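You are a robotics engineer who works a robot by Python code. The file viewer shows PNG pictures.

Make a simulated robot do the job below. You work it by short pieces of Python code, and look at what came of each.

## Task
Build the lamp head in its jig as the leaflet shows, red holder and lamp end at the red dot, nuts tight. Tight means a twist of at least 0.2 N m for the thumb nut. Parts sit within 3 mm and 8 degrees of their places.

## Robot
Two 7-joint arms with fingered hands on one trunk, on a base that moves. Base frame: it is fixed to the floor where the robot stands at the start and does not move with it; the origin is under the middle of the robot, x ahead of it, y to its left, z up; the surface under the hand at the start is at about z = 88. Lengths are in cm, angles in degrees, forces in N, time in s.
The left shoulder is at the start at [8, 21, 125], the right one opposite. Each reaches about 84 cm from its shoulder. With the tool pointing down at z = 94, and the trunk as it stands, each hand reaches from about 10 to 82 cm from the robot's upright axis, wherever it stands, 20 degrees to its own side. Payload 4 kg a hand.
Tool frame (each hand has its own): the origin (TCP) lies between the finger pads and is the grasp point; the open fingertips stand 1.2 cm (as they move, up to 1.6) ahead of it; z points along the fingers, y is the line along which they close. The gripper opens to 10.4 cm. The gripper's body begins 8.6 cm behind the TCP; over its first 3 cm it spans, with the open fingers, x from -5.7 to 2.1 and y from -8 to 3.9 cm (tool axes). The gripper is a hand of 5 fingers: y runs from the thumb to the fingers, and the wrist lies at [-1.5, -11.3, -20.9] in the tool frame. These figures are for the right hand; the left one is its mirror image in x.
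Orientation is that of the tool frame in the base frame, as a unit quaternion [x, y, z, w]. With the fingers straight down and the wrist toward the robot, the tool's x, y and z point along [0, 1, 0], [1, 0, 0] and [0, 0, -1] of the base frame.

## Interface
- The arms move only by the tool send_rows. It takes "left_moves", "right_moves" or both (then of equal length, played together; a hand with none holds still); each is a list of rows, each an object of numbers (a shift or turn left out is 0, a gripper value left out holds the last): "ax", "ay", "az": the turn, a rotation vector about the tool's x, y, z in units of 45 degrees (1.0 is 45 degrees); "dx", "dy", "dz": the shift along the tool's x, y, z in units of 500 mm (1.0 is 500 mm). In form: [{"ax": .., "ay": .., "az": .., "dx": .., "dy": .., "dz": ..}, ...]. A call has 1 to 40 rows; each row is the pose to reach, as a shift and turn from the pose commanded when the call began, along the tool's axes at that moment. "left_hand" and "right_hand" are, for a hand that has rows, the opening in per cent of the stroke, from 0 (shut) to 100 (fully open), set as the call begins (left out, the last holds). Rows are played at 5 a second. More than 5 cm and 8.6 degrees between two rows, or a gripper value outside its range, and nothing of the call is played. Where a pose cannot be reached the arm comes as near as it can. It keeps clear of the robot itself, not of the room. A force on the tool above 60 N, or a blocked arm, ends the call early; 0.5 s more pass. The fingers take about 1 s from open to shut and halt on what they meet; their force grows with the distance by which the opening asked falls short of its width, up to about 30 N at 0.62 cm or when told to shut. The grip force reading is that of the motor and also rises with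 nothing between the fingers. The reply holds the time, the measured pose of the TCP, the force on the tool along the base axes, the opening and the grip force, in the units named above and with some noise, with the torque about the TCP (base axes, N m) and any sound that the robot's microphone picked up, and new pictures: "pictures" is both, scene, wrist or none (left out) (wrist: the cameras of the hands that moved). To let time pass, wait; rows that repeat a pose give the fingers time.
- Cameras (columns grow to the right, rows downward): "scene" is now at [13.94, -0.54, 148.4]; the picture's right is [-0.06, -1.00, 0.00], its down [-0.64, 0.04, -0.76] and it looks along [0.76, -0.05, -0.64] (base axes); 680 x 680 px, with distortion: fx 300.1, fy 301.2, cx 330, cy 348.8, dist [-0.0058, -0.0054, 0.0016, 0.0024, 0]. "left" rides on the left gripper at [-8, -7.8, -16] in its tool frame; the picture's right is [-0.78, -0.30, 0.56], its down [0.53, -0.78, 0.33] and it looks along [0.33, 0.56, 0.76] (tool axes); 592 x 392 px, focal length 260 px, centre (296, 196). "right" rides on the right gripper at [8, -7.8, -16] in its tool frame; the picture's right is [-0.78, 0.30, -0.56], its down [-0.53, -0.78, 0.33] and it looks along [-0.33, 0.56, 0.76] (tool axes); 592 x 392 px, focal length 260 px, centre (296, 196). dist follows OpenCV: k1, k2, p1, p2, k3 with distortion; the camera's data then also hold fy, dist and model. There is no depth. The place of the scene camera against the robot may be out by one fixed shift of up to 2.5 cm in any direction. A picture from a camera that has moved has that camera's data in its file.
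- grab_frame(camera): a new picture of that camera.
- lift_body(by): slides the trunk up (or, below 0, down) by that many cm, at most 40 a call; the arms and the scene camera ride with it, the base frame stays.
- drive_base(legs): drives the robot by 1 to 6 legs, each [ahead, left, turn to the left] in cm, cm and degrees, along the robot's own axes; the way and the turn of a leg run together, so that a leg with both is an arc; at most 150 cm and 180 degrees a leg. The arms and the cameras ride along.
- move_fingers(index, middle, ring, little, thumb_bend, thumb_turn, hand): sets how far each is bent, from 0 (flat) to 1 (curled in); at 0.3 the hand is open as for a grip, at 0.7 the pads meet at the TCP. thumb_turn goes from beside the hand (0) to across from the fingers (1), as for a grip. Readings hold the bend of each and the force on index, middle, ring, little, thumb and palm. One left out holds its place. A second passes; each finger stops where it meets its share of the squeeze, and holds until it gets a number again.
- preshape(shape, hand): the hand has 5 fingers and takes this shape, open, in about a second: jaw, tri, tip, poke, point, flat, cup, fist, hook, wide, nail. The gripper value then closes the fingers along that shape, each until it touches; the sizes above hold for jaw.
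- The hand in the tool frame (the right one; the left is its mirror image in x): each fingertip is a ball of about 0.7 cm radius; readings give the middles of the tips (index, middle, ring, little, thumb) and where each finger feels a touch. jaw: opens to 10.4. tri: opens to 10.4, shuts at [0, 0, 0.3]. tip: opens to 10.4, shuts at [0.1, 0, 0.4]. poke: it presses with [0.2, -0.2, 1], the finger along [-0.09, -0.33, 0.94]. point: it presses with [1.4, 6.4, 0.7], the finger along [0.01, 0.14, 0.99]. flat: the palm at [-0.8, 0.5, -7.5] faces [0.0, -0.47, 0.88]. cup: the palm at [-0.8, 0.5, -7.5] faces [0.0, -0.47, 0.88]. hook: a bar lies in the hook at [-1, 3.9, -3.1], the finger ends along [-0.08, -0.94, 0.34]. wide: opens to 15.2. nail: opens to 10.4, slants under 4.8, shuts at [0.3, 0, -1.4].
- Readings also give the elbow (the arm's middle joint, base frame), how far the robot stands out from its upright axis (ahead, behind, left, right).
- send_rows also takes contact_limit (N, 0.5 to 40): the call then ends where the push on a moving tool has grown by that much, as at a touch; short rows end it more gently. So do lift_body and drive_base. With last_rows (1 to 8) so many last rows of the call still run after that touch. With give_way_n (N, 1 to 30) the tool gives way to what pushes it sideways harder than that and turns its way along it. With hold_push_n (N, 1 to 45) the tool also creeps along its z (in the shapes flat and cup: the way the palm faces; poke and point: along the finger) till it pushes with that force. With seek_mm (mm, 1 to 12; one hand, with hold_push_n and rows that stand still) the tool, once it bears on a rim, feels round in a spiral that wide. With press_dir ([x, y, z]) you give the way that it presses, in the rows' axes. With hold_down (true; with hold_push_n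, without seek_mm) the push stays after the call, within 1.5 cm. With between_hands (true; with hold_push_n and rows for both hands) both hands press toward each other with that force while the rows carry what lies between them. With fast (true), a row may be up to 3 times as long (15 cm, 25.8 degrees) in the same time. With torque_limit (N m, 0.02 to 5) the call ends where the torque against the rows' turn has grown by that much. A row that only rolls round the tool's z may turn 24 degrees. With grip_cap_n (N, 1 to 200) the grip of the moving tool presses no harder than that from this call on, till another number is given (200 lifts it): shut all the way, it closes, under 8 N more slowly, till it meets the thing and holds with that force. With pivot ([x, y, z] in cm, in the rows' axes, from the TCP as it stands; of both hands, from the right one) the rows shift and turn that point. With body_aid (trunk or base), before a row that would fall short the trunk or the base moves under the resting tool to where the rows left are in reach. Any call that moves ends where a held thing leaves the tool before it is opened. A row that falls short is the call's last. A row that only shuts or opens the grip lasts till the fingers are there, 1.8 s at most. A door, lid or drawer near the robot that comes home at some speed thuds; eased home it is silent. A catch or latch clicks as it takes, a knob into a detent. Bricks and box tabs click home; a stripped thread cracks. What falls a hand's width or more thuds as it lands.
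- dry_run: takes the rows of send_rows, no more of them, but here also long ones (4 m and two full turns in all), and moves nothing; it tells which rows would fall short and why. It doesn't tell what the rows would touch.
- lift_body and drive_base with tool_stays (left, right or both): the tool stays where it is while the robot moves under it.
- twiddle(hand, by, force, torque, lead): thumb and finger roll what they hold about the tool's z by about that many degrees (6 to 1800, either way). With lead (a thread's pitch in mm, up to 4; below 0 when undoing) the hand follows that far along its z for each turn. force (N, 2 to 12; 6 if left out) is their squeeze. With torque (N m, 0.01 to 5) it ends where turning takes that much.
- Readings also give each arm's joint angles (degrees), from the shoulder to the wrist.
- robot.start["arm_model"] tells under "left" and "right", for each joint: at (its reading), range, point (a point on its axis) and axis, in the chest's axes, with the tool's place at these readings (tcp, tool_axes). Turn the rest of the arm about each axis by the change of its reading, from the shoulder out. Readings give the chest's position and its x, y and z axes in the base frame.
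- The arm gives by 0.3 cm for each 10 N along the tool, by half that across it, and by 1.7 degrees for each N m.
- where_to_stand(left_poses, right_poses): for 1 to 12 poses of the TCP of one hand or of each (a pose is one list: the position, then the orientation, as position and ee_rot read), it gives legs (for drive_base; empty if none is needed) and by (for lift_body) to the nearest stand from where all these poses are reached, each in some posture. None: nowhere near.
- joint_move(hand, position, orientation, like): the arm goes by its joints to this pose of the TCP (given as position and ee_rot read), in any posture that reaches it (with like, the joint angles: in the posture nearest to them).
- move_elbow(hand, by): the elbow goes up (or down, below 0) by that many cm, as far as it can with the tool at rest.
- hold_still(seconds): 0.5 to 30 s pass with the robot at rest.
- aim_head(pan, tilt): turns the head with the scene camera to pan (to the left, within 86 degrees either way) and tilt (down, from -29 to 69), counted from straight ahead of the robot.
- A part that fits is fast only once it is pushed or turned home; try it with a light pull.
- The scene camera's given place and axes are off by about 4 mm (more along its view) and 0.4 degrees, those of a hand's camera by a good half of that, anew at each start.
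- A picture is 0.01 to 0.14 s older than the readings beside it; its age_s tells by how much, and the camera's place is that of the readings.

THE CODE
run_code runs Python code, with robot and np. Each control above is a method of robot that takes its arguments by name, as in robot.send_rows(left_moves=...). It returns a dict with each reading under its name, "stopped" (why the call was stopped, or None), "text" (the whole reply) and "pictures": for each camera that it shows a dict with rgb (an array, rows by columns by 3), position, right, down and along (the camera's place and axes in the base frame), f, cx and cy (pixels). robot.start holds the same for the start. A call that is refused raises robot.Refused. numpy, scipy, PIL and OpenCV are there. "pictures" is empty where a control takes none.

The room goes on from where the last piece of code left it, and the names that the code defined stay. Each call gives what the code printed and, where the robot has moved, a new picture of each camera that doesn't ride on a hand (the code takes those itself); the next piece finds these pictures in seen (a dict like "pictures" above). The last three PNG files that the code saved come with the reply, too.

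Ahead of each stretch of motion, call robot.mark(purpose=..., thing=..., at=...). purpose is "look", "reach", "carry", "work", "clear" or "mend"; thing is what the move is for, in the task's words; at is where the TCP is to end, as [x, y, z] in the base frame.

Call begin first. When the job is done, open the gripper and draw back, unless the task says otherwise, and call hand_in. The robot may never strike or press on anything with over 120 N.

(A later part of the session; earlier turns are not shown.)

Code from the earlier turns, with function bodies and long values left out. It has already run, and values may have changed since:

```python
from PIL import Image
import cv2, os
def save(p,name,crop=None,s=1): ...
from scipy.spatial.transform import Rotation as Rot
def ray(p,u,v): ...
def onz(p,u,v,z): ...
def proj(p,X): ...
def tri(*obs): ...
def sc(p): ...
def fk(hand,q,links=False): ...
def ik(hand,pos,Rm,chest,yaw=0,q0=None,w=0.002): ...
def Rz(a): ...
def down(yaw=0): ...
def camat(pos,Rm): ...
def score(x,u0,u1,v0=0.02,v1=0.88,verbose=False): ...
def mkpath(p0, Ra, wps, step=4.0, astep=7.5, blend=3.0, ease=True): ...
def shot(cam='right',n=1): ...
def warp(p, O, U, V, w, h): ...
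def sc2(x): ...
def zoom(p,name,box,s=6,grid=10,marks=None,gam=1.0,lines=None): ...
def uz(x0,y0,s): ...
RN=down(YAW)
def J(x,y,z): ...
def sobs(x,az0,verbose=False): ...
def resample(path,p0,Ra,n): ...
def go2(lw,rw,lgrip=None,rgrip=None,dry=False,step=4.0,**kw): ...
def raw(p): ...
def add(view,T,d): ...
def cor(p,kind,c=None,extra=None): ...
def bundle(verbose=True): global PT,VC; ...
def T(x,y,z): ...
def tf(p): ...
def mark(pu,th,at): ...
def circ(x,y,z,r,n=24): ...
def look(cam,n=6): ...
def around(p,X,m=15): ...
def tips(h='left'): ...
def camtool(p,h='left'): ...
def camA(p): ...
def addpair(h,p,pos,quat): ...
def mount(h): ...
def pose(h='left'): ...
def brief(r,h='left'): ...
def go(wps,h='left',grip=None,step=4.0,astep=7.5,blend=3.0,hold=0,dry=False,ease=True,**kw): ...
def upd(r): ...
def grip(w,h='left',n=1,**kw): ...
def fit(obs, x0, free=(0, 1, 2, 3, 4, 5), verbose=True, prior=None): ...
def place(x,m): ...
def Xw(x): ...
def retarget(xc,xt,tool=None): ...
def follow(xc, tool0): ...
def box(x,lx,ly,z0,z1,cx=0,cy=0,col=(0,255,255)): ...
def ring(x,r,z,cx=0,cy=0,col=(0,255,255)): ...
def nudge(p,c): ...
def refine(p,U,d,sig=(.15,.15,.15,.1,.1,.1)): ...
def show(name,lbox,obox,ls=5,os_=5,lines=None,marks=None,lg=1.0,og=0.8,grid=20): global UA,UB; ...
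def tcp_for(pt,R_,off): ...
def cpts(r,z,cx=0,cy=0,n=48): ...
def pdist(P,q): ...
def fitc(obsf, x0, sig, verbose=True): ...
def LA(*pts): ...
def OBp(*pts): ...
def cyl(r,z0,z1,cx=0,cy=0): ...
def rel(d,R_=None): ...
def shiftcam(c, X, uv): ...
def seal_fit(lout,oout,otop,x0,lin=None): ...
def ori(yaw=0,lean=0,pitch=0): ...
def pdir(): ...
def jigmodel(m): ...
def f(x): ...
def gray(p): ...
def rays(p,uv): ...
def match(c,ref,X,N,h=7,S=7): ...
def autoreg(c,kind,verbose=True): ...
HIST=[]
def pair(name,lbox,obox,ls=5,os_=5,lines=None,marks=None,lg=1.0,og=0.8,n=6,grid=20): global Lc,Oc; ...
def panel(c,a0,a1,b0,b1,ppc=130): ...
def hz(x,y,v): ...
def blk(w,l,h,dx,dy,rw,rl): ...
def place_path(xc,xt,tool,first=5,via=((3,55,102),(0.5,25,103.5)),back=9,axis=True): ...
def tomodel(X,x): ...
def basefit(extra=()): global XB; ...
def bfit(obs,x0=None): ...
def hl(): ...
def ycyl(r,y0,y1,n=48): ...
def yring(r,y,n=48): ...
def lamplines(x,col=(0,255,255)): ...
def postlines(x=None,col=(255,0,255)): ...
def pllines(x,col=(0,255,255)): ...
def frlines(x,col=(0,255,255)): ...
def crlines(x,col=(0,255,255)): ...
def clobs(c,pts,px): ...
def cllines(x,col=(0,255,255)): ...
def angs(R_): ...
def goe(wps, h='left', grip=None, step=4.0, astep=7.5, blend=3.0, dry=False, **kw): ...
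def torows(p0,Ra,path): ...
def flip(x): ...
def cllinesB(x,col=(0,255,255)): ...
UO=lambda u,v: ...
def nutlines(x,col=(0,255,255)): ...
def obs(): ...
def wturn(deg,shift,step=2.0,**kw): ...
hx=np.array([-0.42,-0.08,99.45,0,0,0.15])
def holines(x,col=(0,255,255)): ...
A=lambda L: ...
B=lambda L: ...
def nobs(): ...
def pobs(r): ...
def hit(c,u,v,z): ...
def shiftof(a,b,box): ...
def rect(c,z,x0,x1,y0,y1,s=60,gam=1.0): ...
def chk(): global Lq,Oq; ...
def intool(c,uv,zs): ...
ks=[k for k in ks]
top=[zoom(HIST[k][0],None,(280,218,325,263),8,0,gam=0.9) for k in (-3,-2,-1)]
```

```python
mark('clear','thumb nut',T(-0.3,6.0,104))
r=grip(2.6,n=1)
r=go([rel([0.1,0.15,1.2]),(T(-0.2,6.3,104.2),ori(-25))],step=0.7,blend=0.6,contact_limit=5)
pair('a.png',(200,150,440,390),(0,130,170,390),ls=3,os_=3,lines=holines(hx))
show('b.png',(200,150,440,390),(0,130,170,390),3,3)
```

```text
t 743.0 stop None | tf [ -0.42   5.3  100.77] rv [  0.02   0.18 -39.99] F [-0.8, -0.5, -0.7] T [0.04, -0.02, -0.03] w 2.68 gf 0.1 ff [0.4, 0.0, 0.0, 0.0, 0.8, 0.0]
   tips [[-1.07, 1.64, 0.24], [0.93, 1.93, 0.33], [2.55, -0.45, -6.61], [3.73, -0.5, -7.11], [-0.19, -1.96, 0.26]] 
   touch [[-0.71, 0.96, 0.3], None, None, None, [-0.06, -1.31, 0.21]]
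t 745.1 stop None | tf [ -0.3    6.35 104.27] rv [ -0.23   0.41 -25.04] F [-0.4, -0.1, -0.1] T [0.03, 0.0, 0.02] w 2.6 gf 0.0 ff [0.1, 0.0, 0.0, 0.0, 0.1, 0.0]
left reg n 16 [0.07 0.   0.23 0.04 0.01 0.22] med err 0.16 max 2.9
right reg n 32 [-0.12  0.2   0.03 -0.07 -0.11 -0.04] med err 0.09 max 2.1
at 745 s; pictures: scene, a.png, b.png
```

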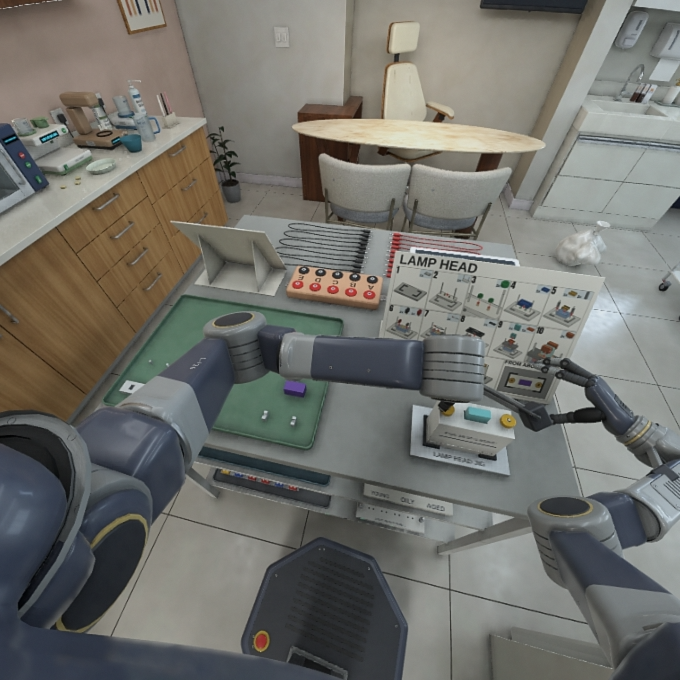

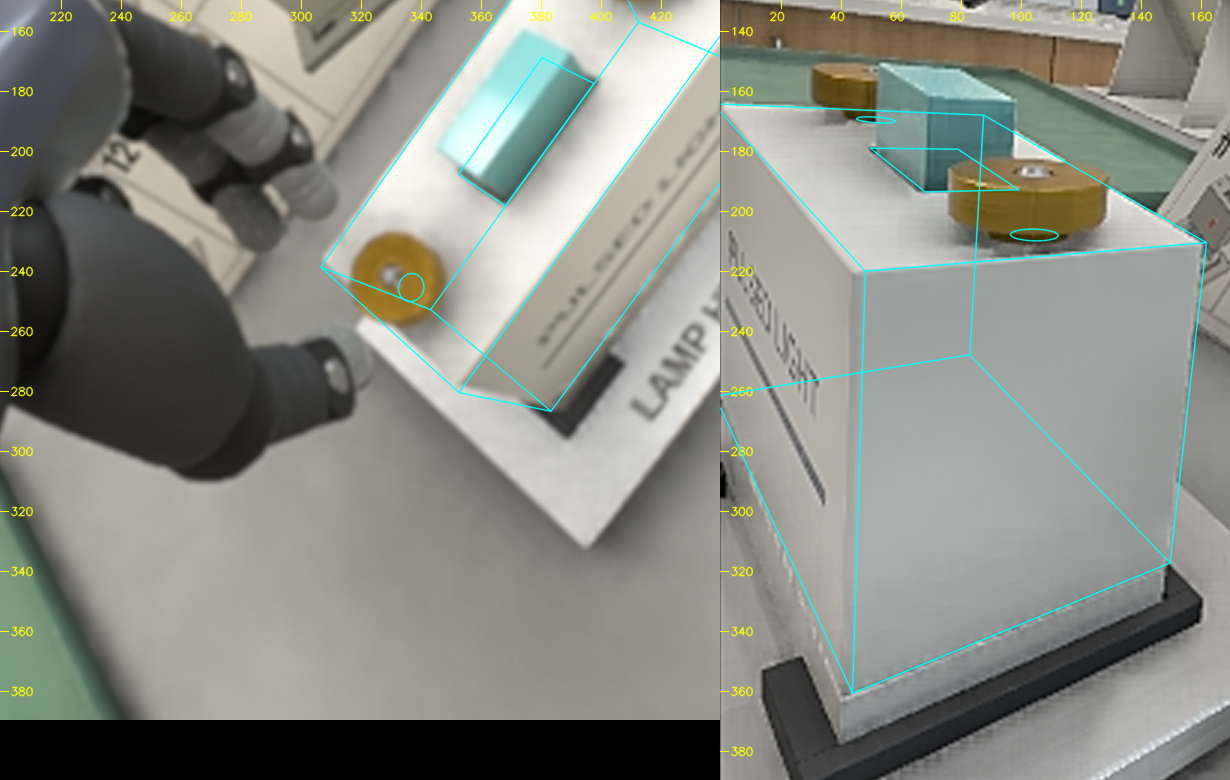

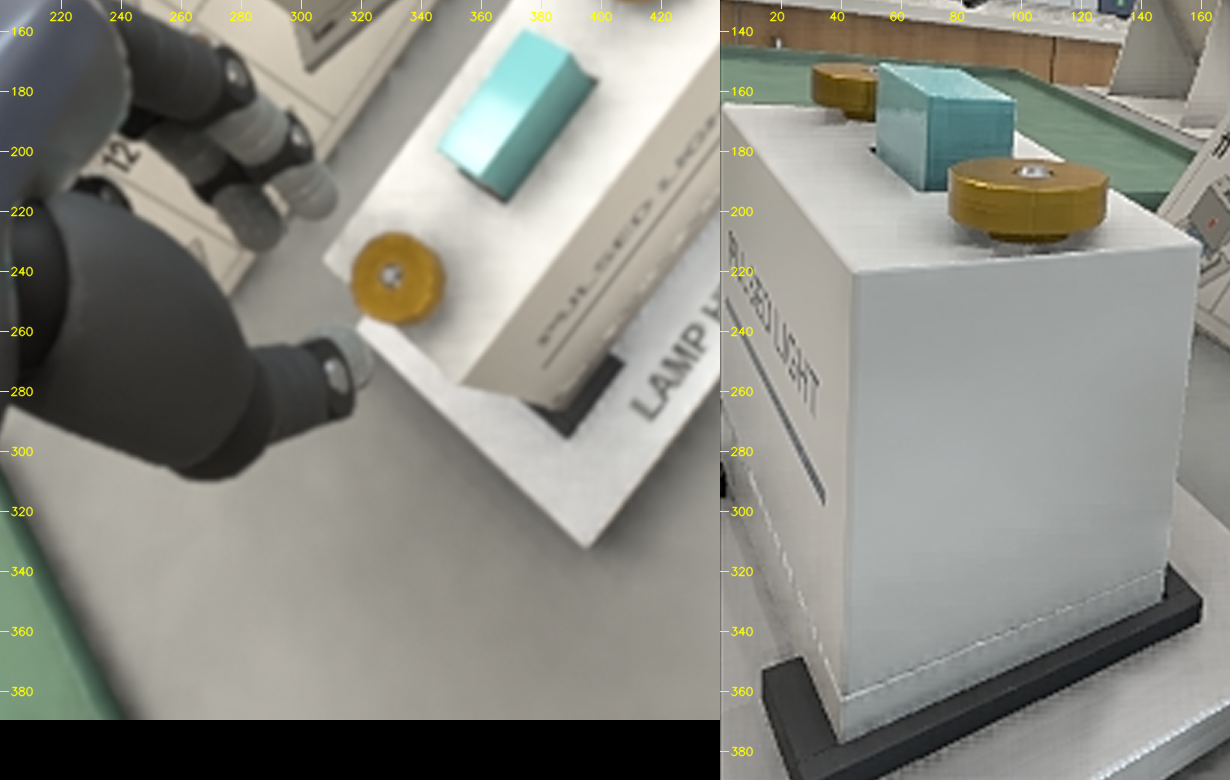

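```python
tg=T(3.32,37.78,93.6)
mark('reach','purple cap',T(3.32,37.78,90.5))
r=go([(T(1.0,18,104),ori(-10)),(T(3.3,36.5,97.5),RN),(tg,RN)],grip=4.6,step=3.5)
Lc=autoreg(look('left',8),'left');Oc=autoreg(look('right',8),'right');HIST.append((Lc,Oc))
xc=[3.32,37.78,90.85,0,0,0]
zoom(Lc,'a.png',(250,190,390,320),7,10)
```

```text
t 748.3 stop None | tf [ 3.45 37.85 93.46] rv [-0.28 -0.13 -0.16] F [-1.0, 0.1, -0.7] T [0.0, -0.03, 0.04] w 4.48 gf 0.1 ff [0.0, 0.1, 0.0, 0.0, 0.0, 0.0]
left no registration 0
right reg n 32 [-0.19  0.15 -0.05 -0.11 -0.05 -0.03] med err 0.07 max 1.2
at 748 s; pictures: scene, a.png
```

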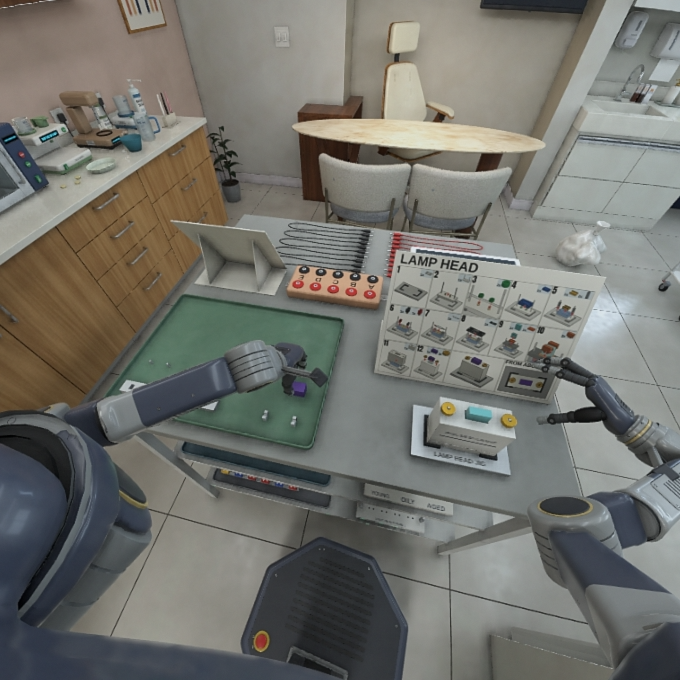

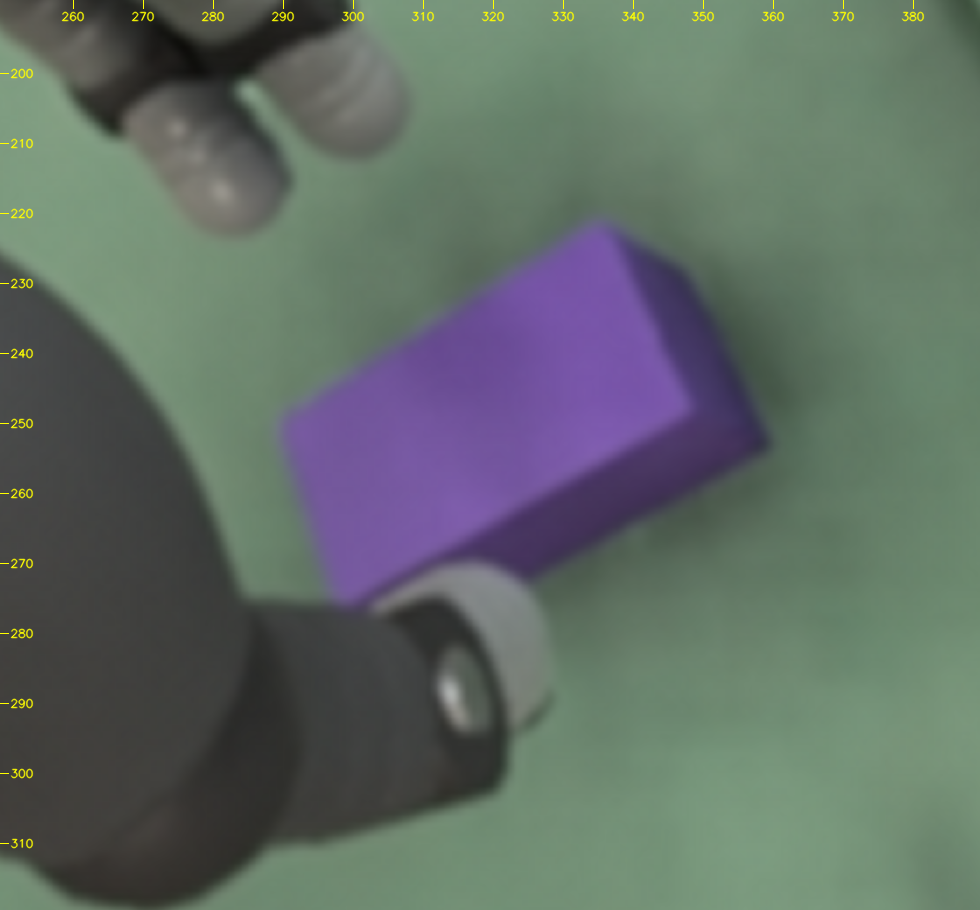

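```python
U=uz(250,190,7)
def cobs(w,l,h):
    P=np.array([[w/2,l/2,0],[w/2,-l/2,0],[-w/2,-l/2,0],[-w/2,l/2,0],[w/2,-l/2,-h],[-w/2,-l/2,-h]])
    return [(Lc,P,[U(*q) for q in [(276,422),(603,216),(696,409),(336,611),(686,271),(772,446)]],'p')]
xc=fitc(cobs,[3.32,37.78,90.85,0,0,0,2.4,4.9,2.35],[1,1,0,0,0,10,.3,.3,.3])
zoom(Lc,'a.png',(250,190,390,320),6,10,lines=box(xc[:6],xc[6],xc[7],0,-xc[8]))
S=look('scene',10)
zoom(S,'b.png',(375,330,565,410),7,0)
```

```text
fit [ 3.41 37.9  90.85  0.    0.    0.18  2.47  4.92  2.36] 
 sd [0.02 0.02 0.   0.   0.   0.31 0.03 0.03 0.08] 
 res [[-0.1, -0.0, 0.1, 0.4, -0.3, 0.0, 0.1, -0.0, -0.0, -0.4, 0.2, -0.0]]
at 748 s; pictures: a.png, b.png
```

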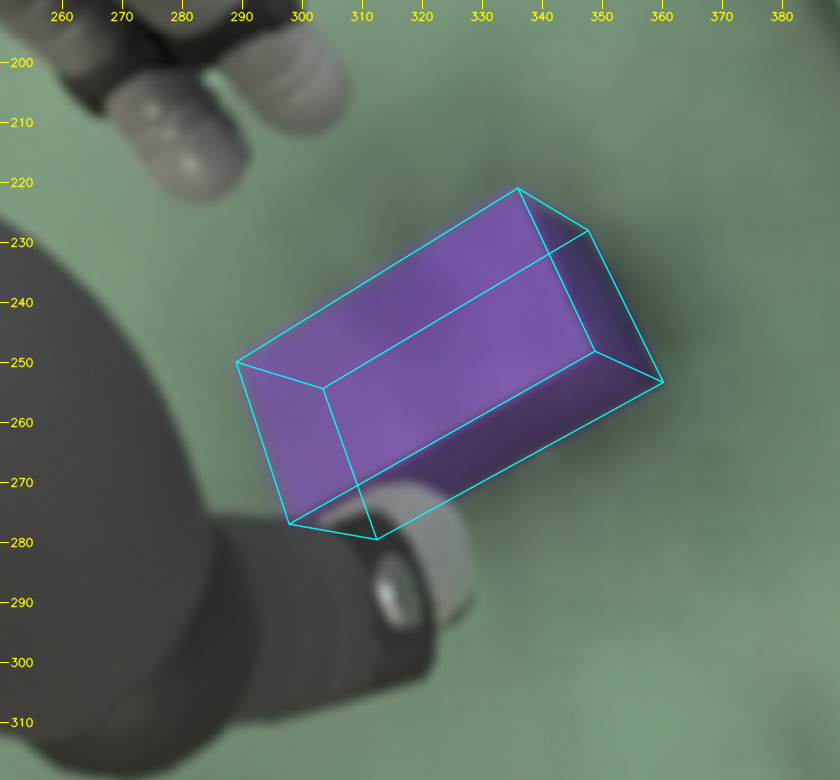

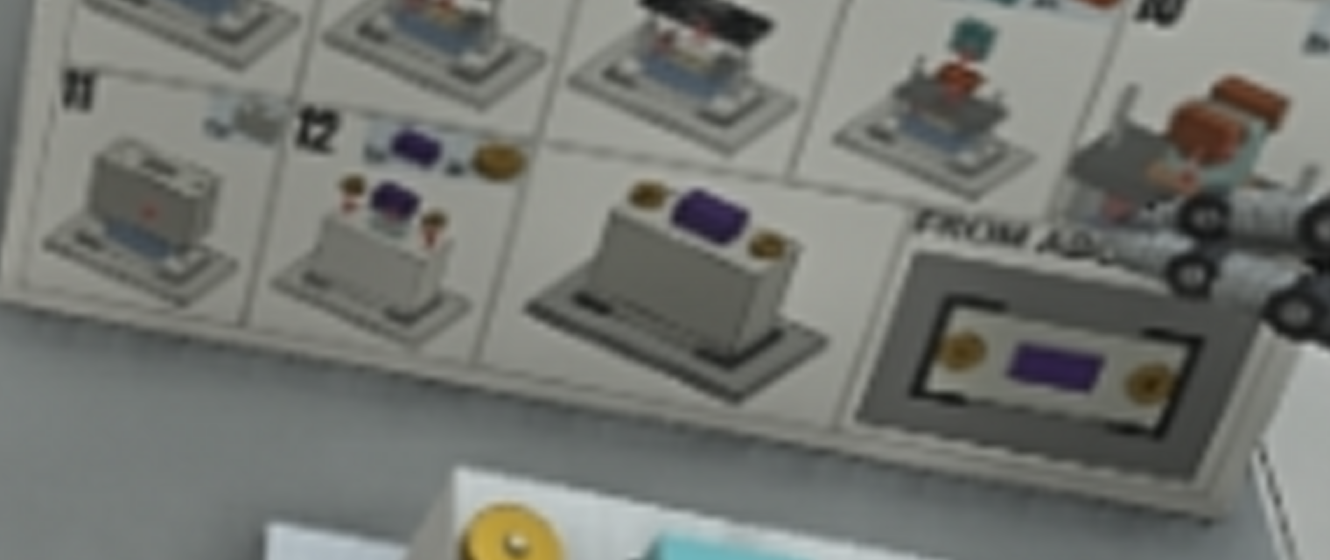

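```python
r=go([(T(3.37,37.88,90.6),RN)],grip=3.8,step=0.8,contact_limit=4)
r=grip(0,n=3,grip_cap_n=8)
toolg=pose()
mark('carry','purple cap',T(-0.45,-0.08,101.55))
r=go([rel([0,0,2.0])],step=0.7)
Lc=look('left',8)
xc1=follow(xc[:6],toolg);print(xc1)
zoom(Lc,'a.png',(240,180,380,310),7,10,lines=box(xc1,xc[6],xc[7],0,-xc[8]));
```

```text
t 750.1 stop None | tf [ 3.48 37.81 90.57] rv [ 0.31 -0.04 -0.35] F [1.2, -0.6, 0.0] T [0.03, 0.03, -0.03] w 3.82 gf 0.0 ff [0.1, 0.1, 0.1, 0.1, 0.1, 0.0]
t 751.8 stop None | tf [ 3.31 37.7  90.67] rv [ 0.31  0.   -0.12] F [0.2, 0.4, 0.0] T [-0.02, 0.0, -0.02] w 2.01 gf 7.9 ff [3.2, 4.2, 0.1, 0.0, 7.5, 0.0]
   tips [[-0.94, 1.81, 0.41], [0.87, 1.62, 0.41], [2.54, -0.66, -6.11], [3.63, -0.84, -6.61], [-0.12, -1.89, 0.32]] 
   touch [[-0.94, 1.22, 0.39], [0.95, 1.11, 0.39], None, None, [0.09, -1.31, 0.37]]
t 753.1 stop None | tf [ 3.44 37.82 92.54] rv [ 0.35  0.06 -0.18] F [0.6, 0.1, -0.2] T [-0.08, -0.03, 0.03] w 2.02 gf 8.0 ff [2.9, 4.8, 0.0, 0.0, 7.5, 0.1]
[ 3.53 38.02 92.73  0.04  0.05  0.12]
at 753 s; pictures: scene, a.png
```

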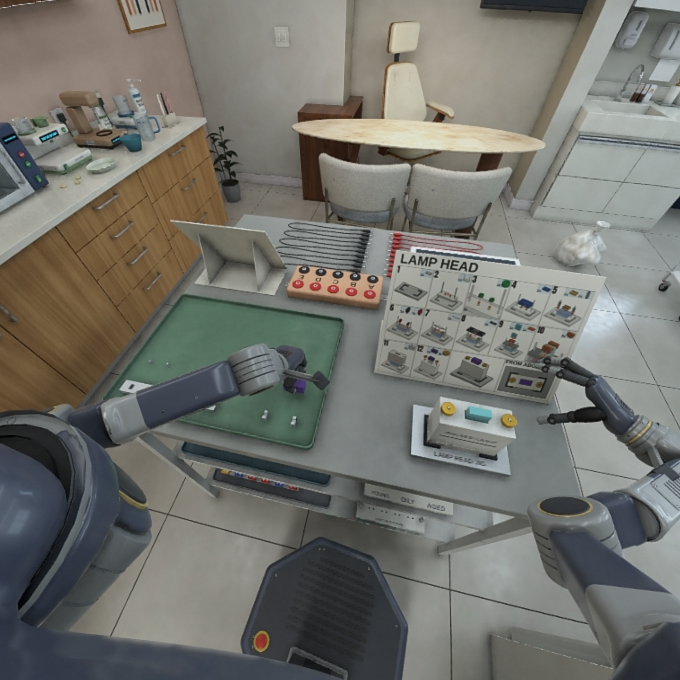

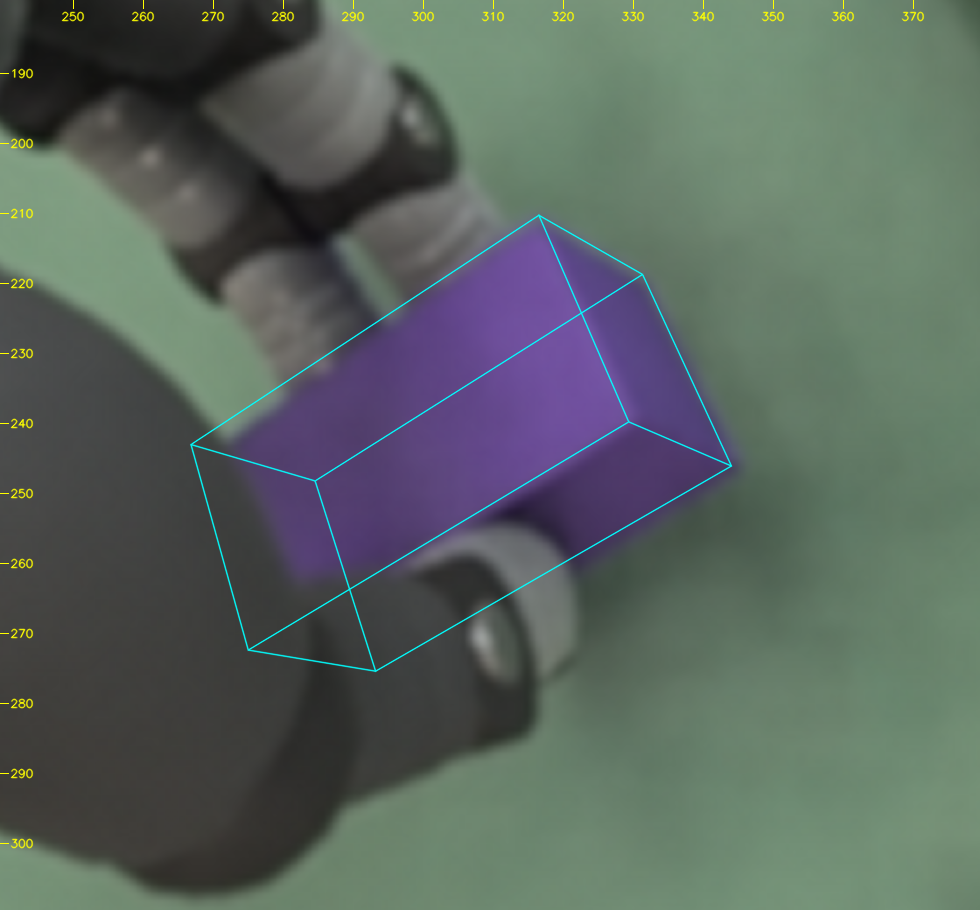

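```python
tg=T(-0.48,-0.22,104.4)
r=go([(T(3.2,36.5,98),RN),(T(0.6,18,105.6),RN),(T(-0.45,2.0,105.6),RN),(tg,RN)],step=3.5)
xc1=follow(xc[:6],toolg);print(xc1)
xk=[-0.45,-0.12,97.25,0,0,0]
pair('a.png',(250,190,380,310),(30,100,130,200),ls=6,os_=7,lines=box(xc1,xc[6],xc[7],0,-xc[8])+crlines(xk,col=(255,0,255)),n=10)
show('b.png',(250,190,380,310),(30,100,130,200),6,7)
```

```text
t 756.9 stop None | tf [ -0.39  -0.28 104.54] rv [-0.23 -0.2   0.23] F [0.2, 0.1, -1.4] T [0.03, 0.0, 0.01] w 2.01 gf 7.7 ff [2.8, 4.5, 0.0, 0.0, 7.3, 0.0]
[ -0.3   -0.08 104.72  -0.54  -0.2    0.53]
left reg n 15 [ 0.05 -0.    0.2  -0.05  0.05  0.14] med err 0.12 max 1.8
right reg n 32 [-0.1   0.19  0.1  -0.02 -0.07  0.03] med err 0.08 max 2.5
at 757 s; pictures: scene, a.png, b.png
```

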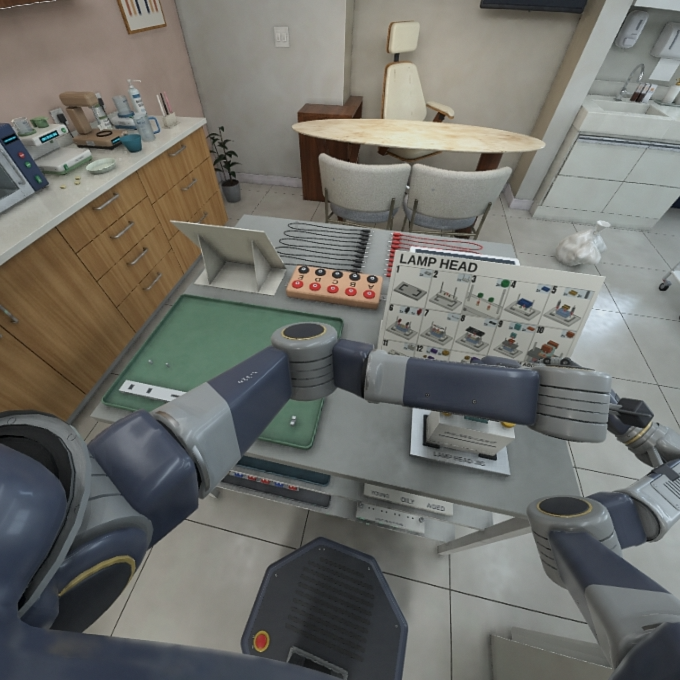

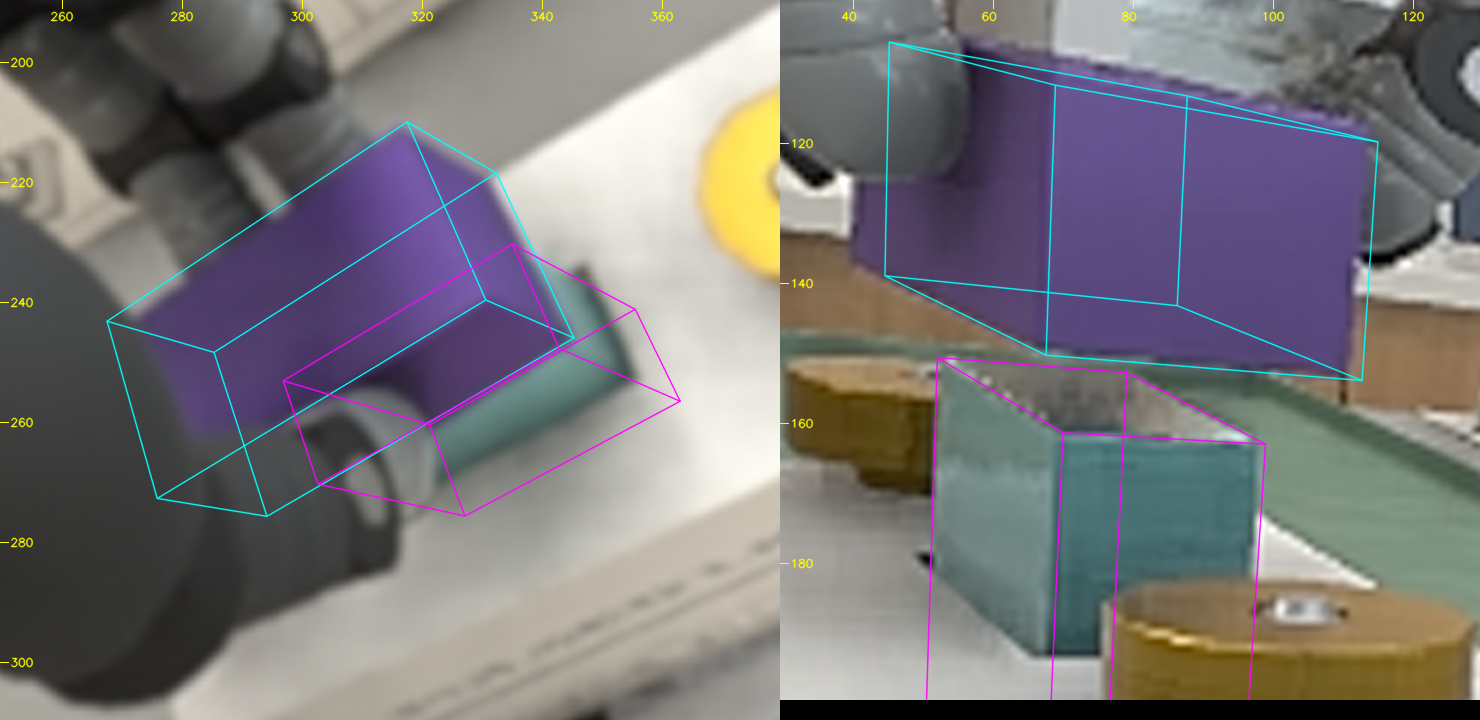

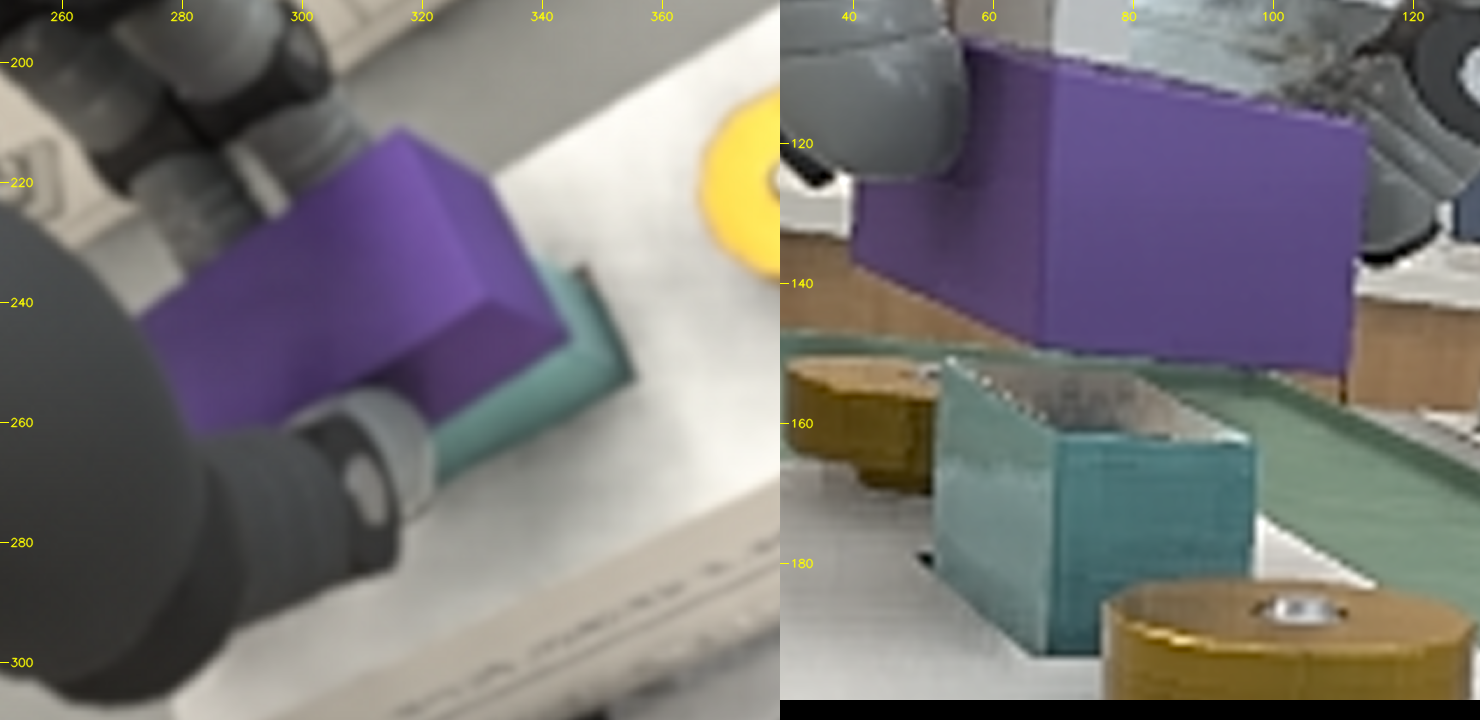

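```python
def cobs(w,l,h):
    PL=np.array([[w/2,-l/2,0],[-w/2,-l/2,0],[w/2,-l/2,-h],[-w/2,-l/2,-h]])
    PO=np.array([[-w/2,-l/2,0],[w/2,-l/2,0],[w/2,-l/2,-h],[-w/2,-l/2,-h],[-w/2,l/2,-h]])
    return [(Lc,PL,A([(403,126),(486,302),(490,175),(573,339)]),'p'),(Oc,PO,B([(1056,65),(1369,127),(1351,372),(1046,347),(850,262)]),'p'),
            (Lc,np.array([[w/2,-l/2,0],[w/2,l/2,0]]),A([(142,314),(230,255)]),'c')]
xq=fitc(cobs,list(xc1)+[2.44,4.9,2.36],[1,1,1,5,5,5,.05,.05,.05])
def kobs(w,l,h):
    PO=np.array([[-w/2,l/2,0],[w/2,l/2,0],[-w/2,-l/2,0],[w/2,-l/2,0],[-w/2,-l/2,-h],[-w/2,l/2,-h]])
    PL=np.array([[-w/2,-l/2,-h],[w/2,-l/2,-h]])
    return [(Oc,PO,B([(943,357),(1128,372),(1056,432),(1256,440),(1047,655),(933,563)]),'p'),(Lc,PL,A([(626,378),(578,272)]),'p')]
xk=fitc(kobs,[-0.45,-0.12,101.6,0,0,0,1.58,3.95,2.15],[1,1,1,0.5,0.5,3,.03,.03,.05])
show('a.png',(250,190,380,310),(30,100,130,200),6,7,lines=box(xq[:6],xq[6],xq[7],0,-xq[8])+box(xk[:6],xk[6],xk[7],0,-xk[8],col=(255,0,255)))
print(tf(place(xq[:6],np.array([[0,0,-xq[8]]]))[0]))
```

```text
fit [ -0.48  -0.09 104.85  -0.25  -0.18   3.47   2.43   4.9    2.39] 
 sd [0.01 0.03 0.02 0.34 0.36 0.27 0.02 0.05 0.02] 
 res [[-0.5, -0.0, 0.0, -0.9, 0.1, 0.5, 0.4, -0.5], [-0.2, 0.9, -0.2, 0.1, 0.0, -0.3, -0.2, -0.1, 0.0, 0.0], [-0.0, -0.7]]
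fit [ -0.47  -0.14 101.61  -0.32  -0.27  -0.98   1.57   3.94   2.17] 
 sd [0.02 0.04 0.02 0.33 0.38 0.31 0.02 0.03 0.03] 
 res [[-0.5, 0.1, 0.0, 0.1, -0.0, -0.3, 0.5, 0.2, 0.1, 0.1, 0.2, -0.5], [-0.2, 0.0, 0.4, 1.3]]
[ -0.47  -0.1  102.45]
at 757 s; pictures: a.png
```

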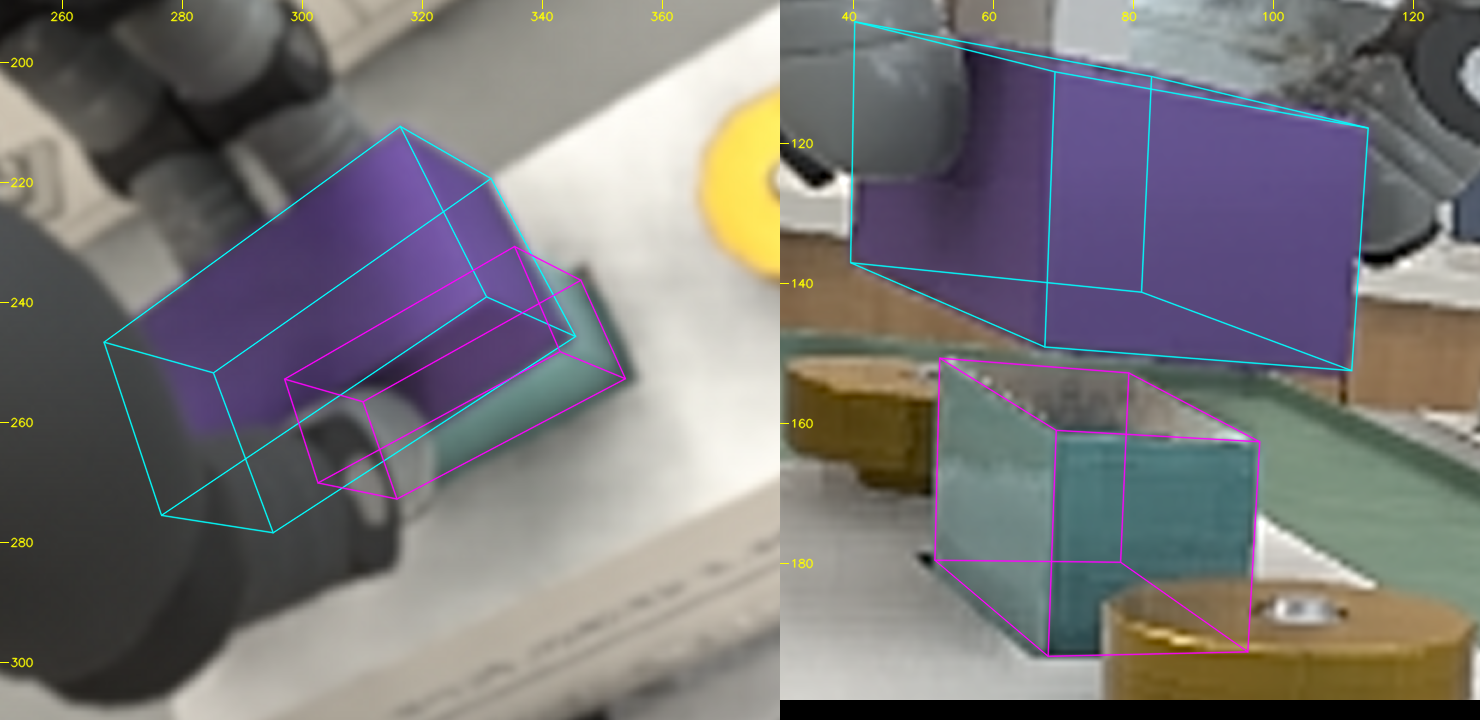

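```python
tool0=pose()
tg=retarget(xq[:6],[-0.47,-0.14,104.25,-0.2,-0.2,-0.8])
r=go([tg],step=0.15,astep=1.5,ease=False,contact_limit=2.5)
xq1=follow(xq[:6],tool0);print(xq1)
pair('a.png',(250,190,380,310),(30,100,130,200),ls=6,os_=7,lines=box(xq1,xq[6],xq[7],0,-xq[8]),n=10)
show('b.png',(250,190,380,310),(30,100,130,200),6,7)
```

```text
t 758.2 stop None | tf [ -0.36  -0.25 104.01] rv [ 0.11  0.04 -3.95] F [-0.3, -0.3, -0.4] T [-0.02, 0.0, 0.03] w 2.07 gf 7.8 ff [3.2, 4.4, 0.0, 0.0, 7.8, 0.1]
[ -0.43  -0.06 104.32   0.1    0.05  -0.71]
left reg n 16 [0.09 0.04 0.16 0.07 0.04 0.23] med err 0.08 max 1.0
right reg n 32 [-0.09  0.2   0.09 -0.03 -0.07  0.03] med err 0.08 max 2.1
at 758 s; pictures: scene, a.png, b.png
```

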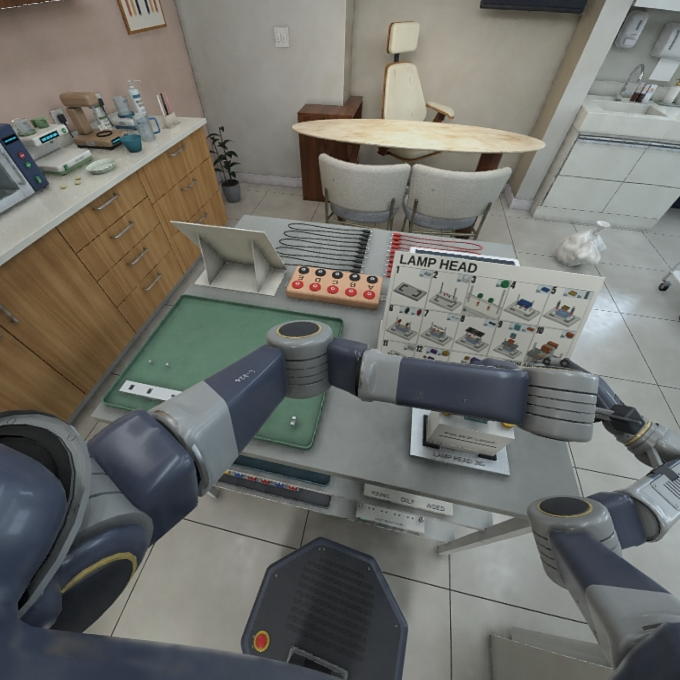

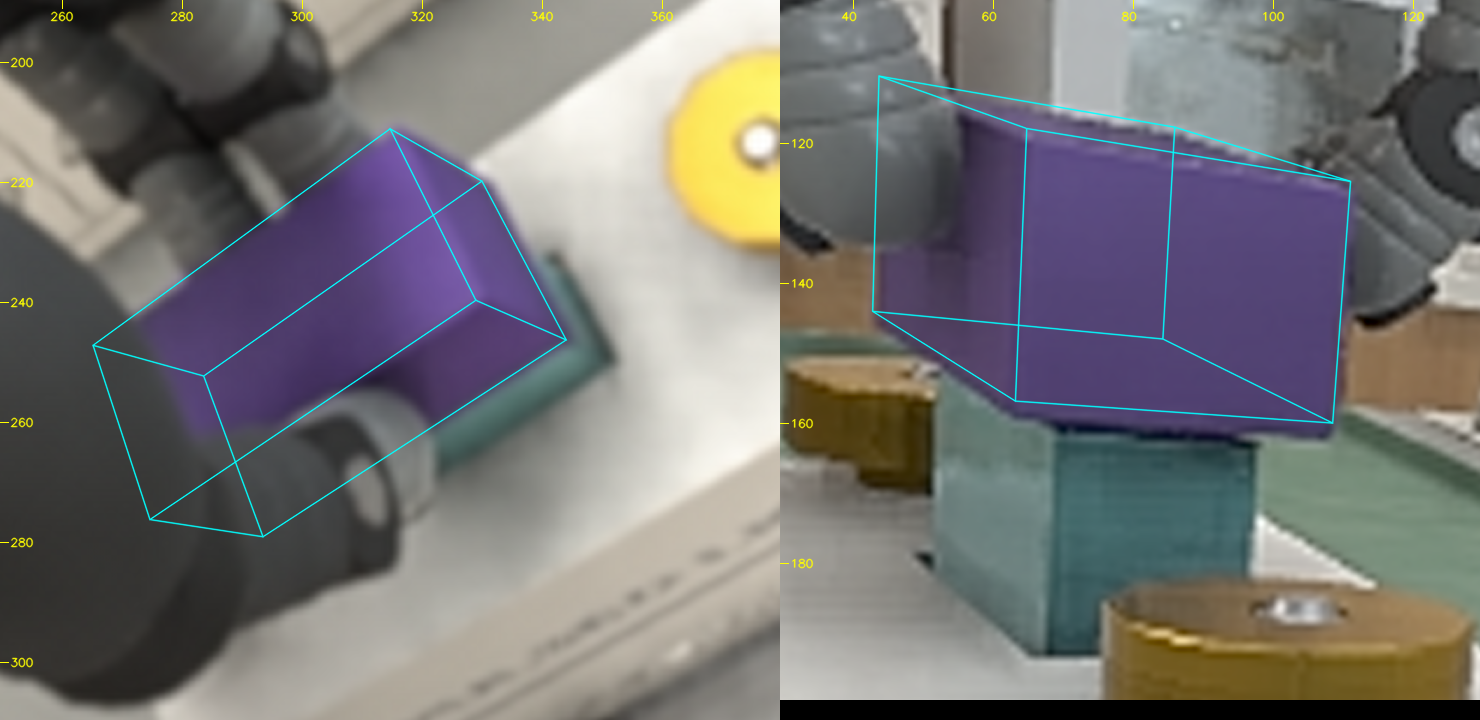

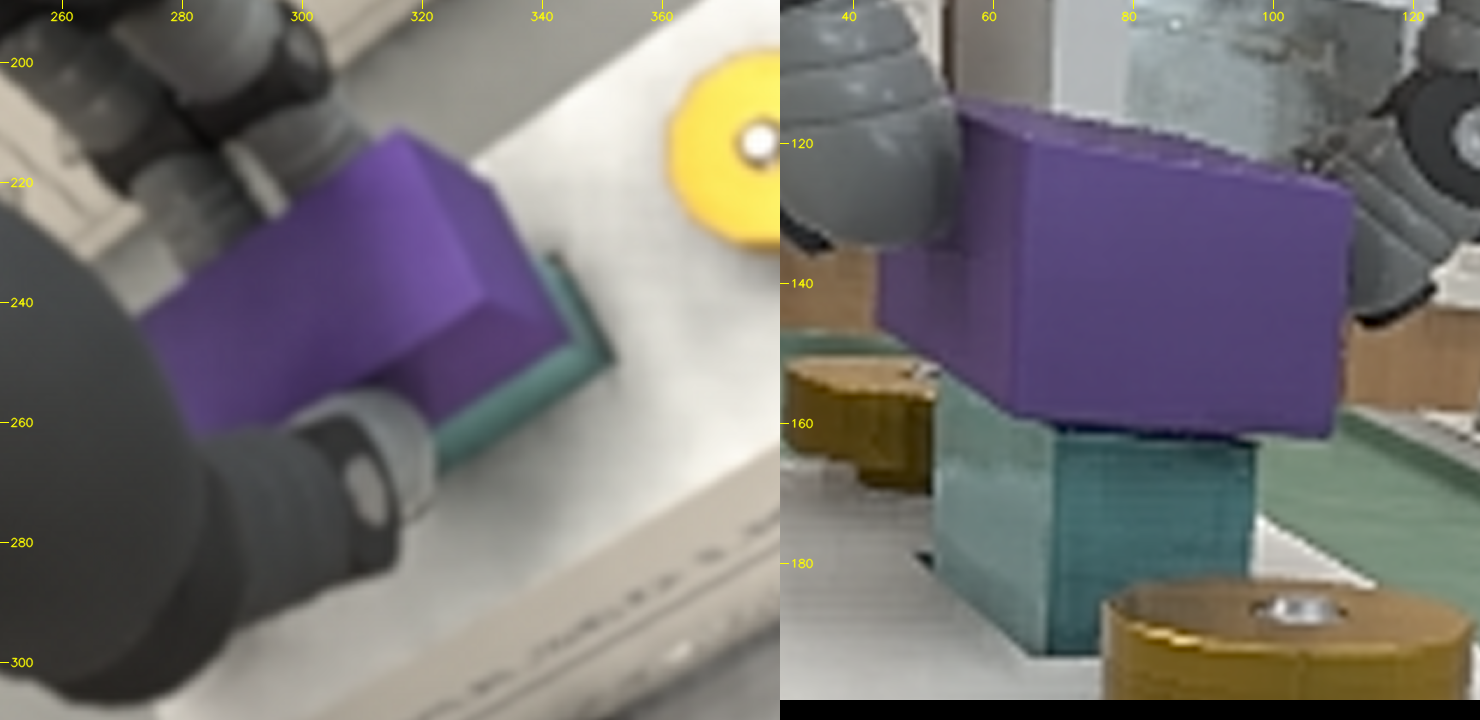

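```python
r=go([rel([0,0,-2.75])],step=0.17,ease=False,contact_limit=3)
xq1=follow(xq[:6],tool0);print(xq1)
pair('a.png',(250,190,380,310),(30,130,130,230),ls=6,os_=7,n=10)
```

```text
t 762.2 stop stopped in row 17 (left hand): the force on the tool changed by as much as was asked; the commanded pose now lies on the row's line, as far along as the tool got | tf [ -0.3   -0.37 101.65] rv [-0.08  0.14 -4.03] F [0.4, 0.1, 0.5] T [0.01, -0.03, 0.01] w 2.21 gf 8.0 ff [2.7, 5.4, 0.0, 0.1, 7.8, 0.0]
   > stopped in row 17 (left hand): the force on the tool changed by as much as was asked; the commanded pose now lies on the row's line, as far along as the tool got
[ -0.37  -0.18 101.96  -0.09   0.16  -0.79]
left reg n 17 [-0.01 -0.01  0.09  0.01  0.09  0.17] med err 0.13 max 1.3
right reg n 32 [-0.09  0.19  0.1  -0.02 -0.06  0.04] med err 0.09 max 2.1
at 762 s; pictures: scene, a.png
```

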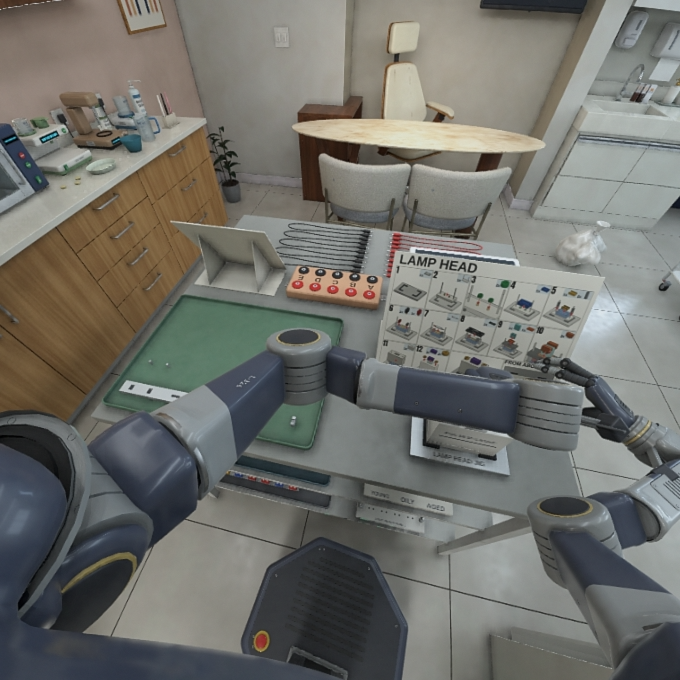

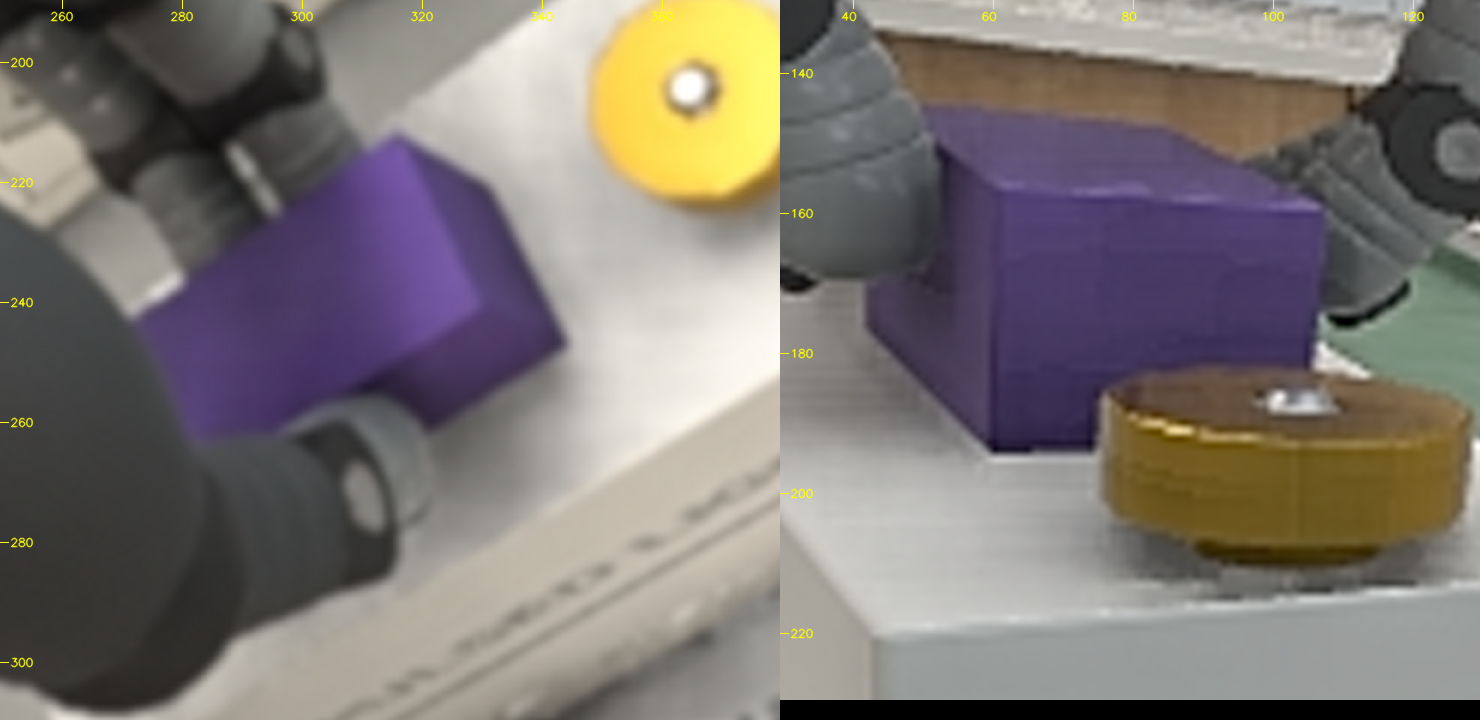

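```python
def cobs(w,l,h):
    PL=np.array([[w/2,-l/2,0],[-w/2,-l/2,0],[w/2,-l/2,-h],[-w/2,-l/2,-h]])
    PO=np.array([[-w/2,-l/2,0],[w/2,-l/2,0],[w/2,l/2,0],[-w/2,-l/2,-h],[-w/2,l/2,-h]])
    return [(Lc,PL,A([(399,131),(483,304),(489,181),(570,343)]),'p'),(Oc,PO,B([(999,187),(1324,207),(1166,127),(992,453),(866,322)]),'p')]
xq2=fitc(cobs,list(xq1)+[2.43,4.9,2.39],[1,1,1,5,5,5,0,0,0]);print(tf(place(xq2[:6],np.array([[0,0,-xq2[8]]]))[0]))
```

```text
fit [ -0.48  -0.16 101.98   0.1   -0.28  -1.8    2.43   4.9    2.39] 
 sd [0.01 0.02 0.02 0.28 0.35 0.24 0.   0.   0.  ] 
 res [[0.0, 0.0, 0.0, 0.3, 0.0, 0.2, 0.3, 0.1], [0.3, -0.1, -0.0, 0.2, -0.2, -0.2, 0.1, -0.9, 0.3, 0.1]]
[-0.47 -0.15 99.59]
at 762 s; pictures: none, as the robot has not moved
```

```python
end=T(-8,20,112)
mark('clear','purple cap',end)
r=grip(4.2,n=1)
r=go([rel([0,0,4.0]),(T(-3,8,110),ori(-8)),(end,ori(-12))],step=2.5,blend=2.0,grip=7.0)
Oc=autoreg(look('right',12),'right');Lc=look('left',10);S=look('scene',12)
zoom(Oc,'a.png',(0,130,180,392),4,20,gam=0.85)
zoom(S,'b.png',(395,380,535,485),8,0)
Image.fromarray(np.asarray(Lc['rgb']).astype('uint8')).resize((1184,784),Image.BICUBIC).save('c.png')
```

```text
t 763.7 stop None | tf [ -0.3   -0.37 101.63] rv [-0.1   0.14 -4.03] F [0.7, 0.0, 0.0] T [0.01, -0.03, -0.02] w 4.25 gf 0.0 ff [0.0, 0.1, 0.0, 0.1, 0.1, 0.0]
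   > heard: snap
   tips [[-0.74, 2.65, 0.31], [0.78, 2.8, 0.37], [2.5, -0.58, -5.7], [3.68, -0.79, -6.5], [-0.02, -2.88, 0.3]] 
   touch None
t 767.0 stop None | tf [ -8.16  20.18 111.9 ] rv [  0.15  -0.42 -11.63] F [0.3, 0.1, -1.0] T [-0.02, 0.0, 0.02] w 6.81 gf 0.0 ff [0.1, 0.0, 0.0, 0.0, 0.0, 0.0]
right reg n 31 [-0.16  0.36  0.04 -0.13 -0.1  -0.13] med err 0.05 max 0.1
at 767 s; pictures: scene, a.png, b.png, c.png
```

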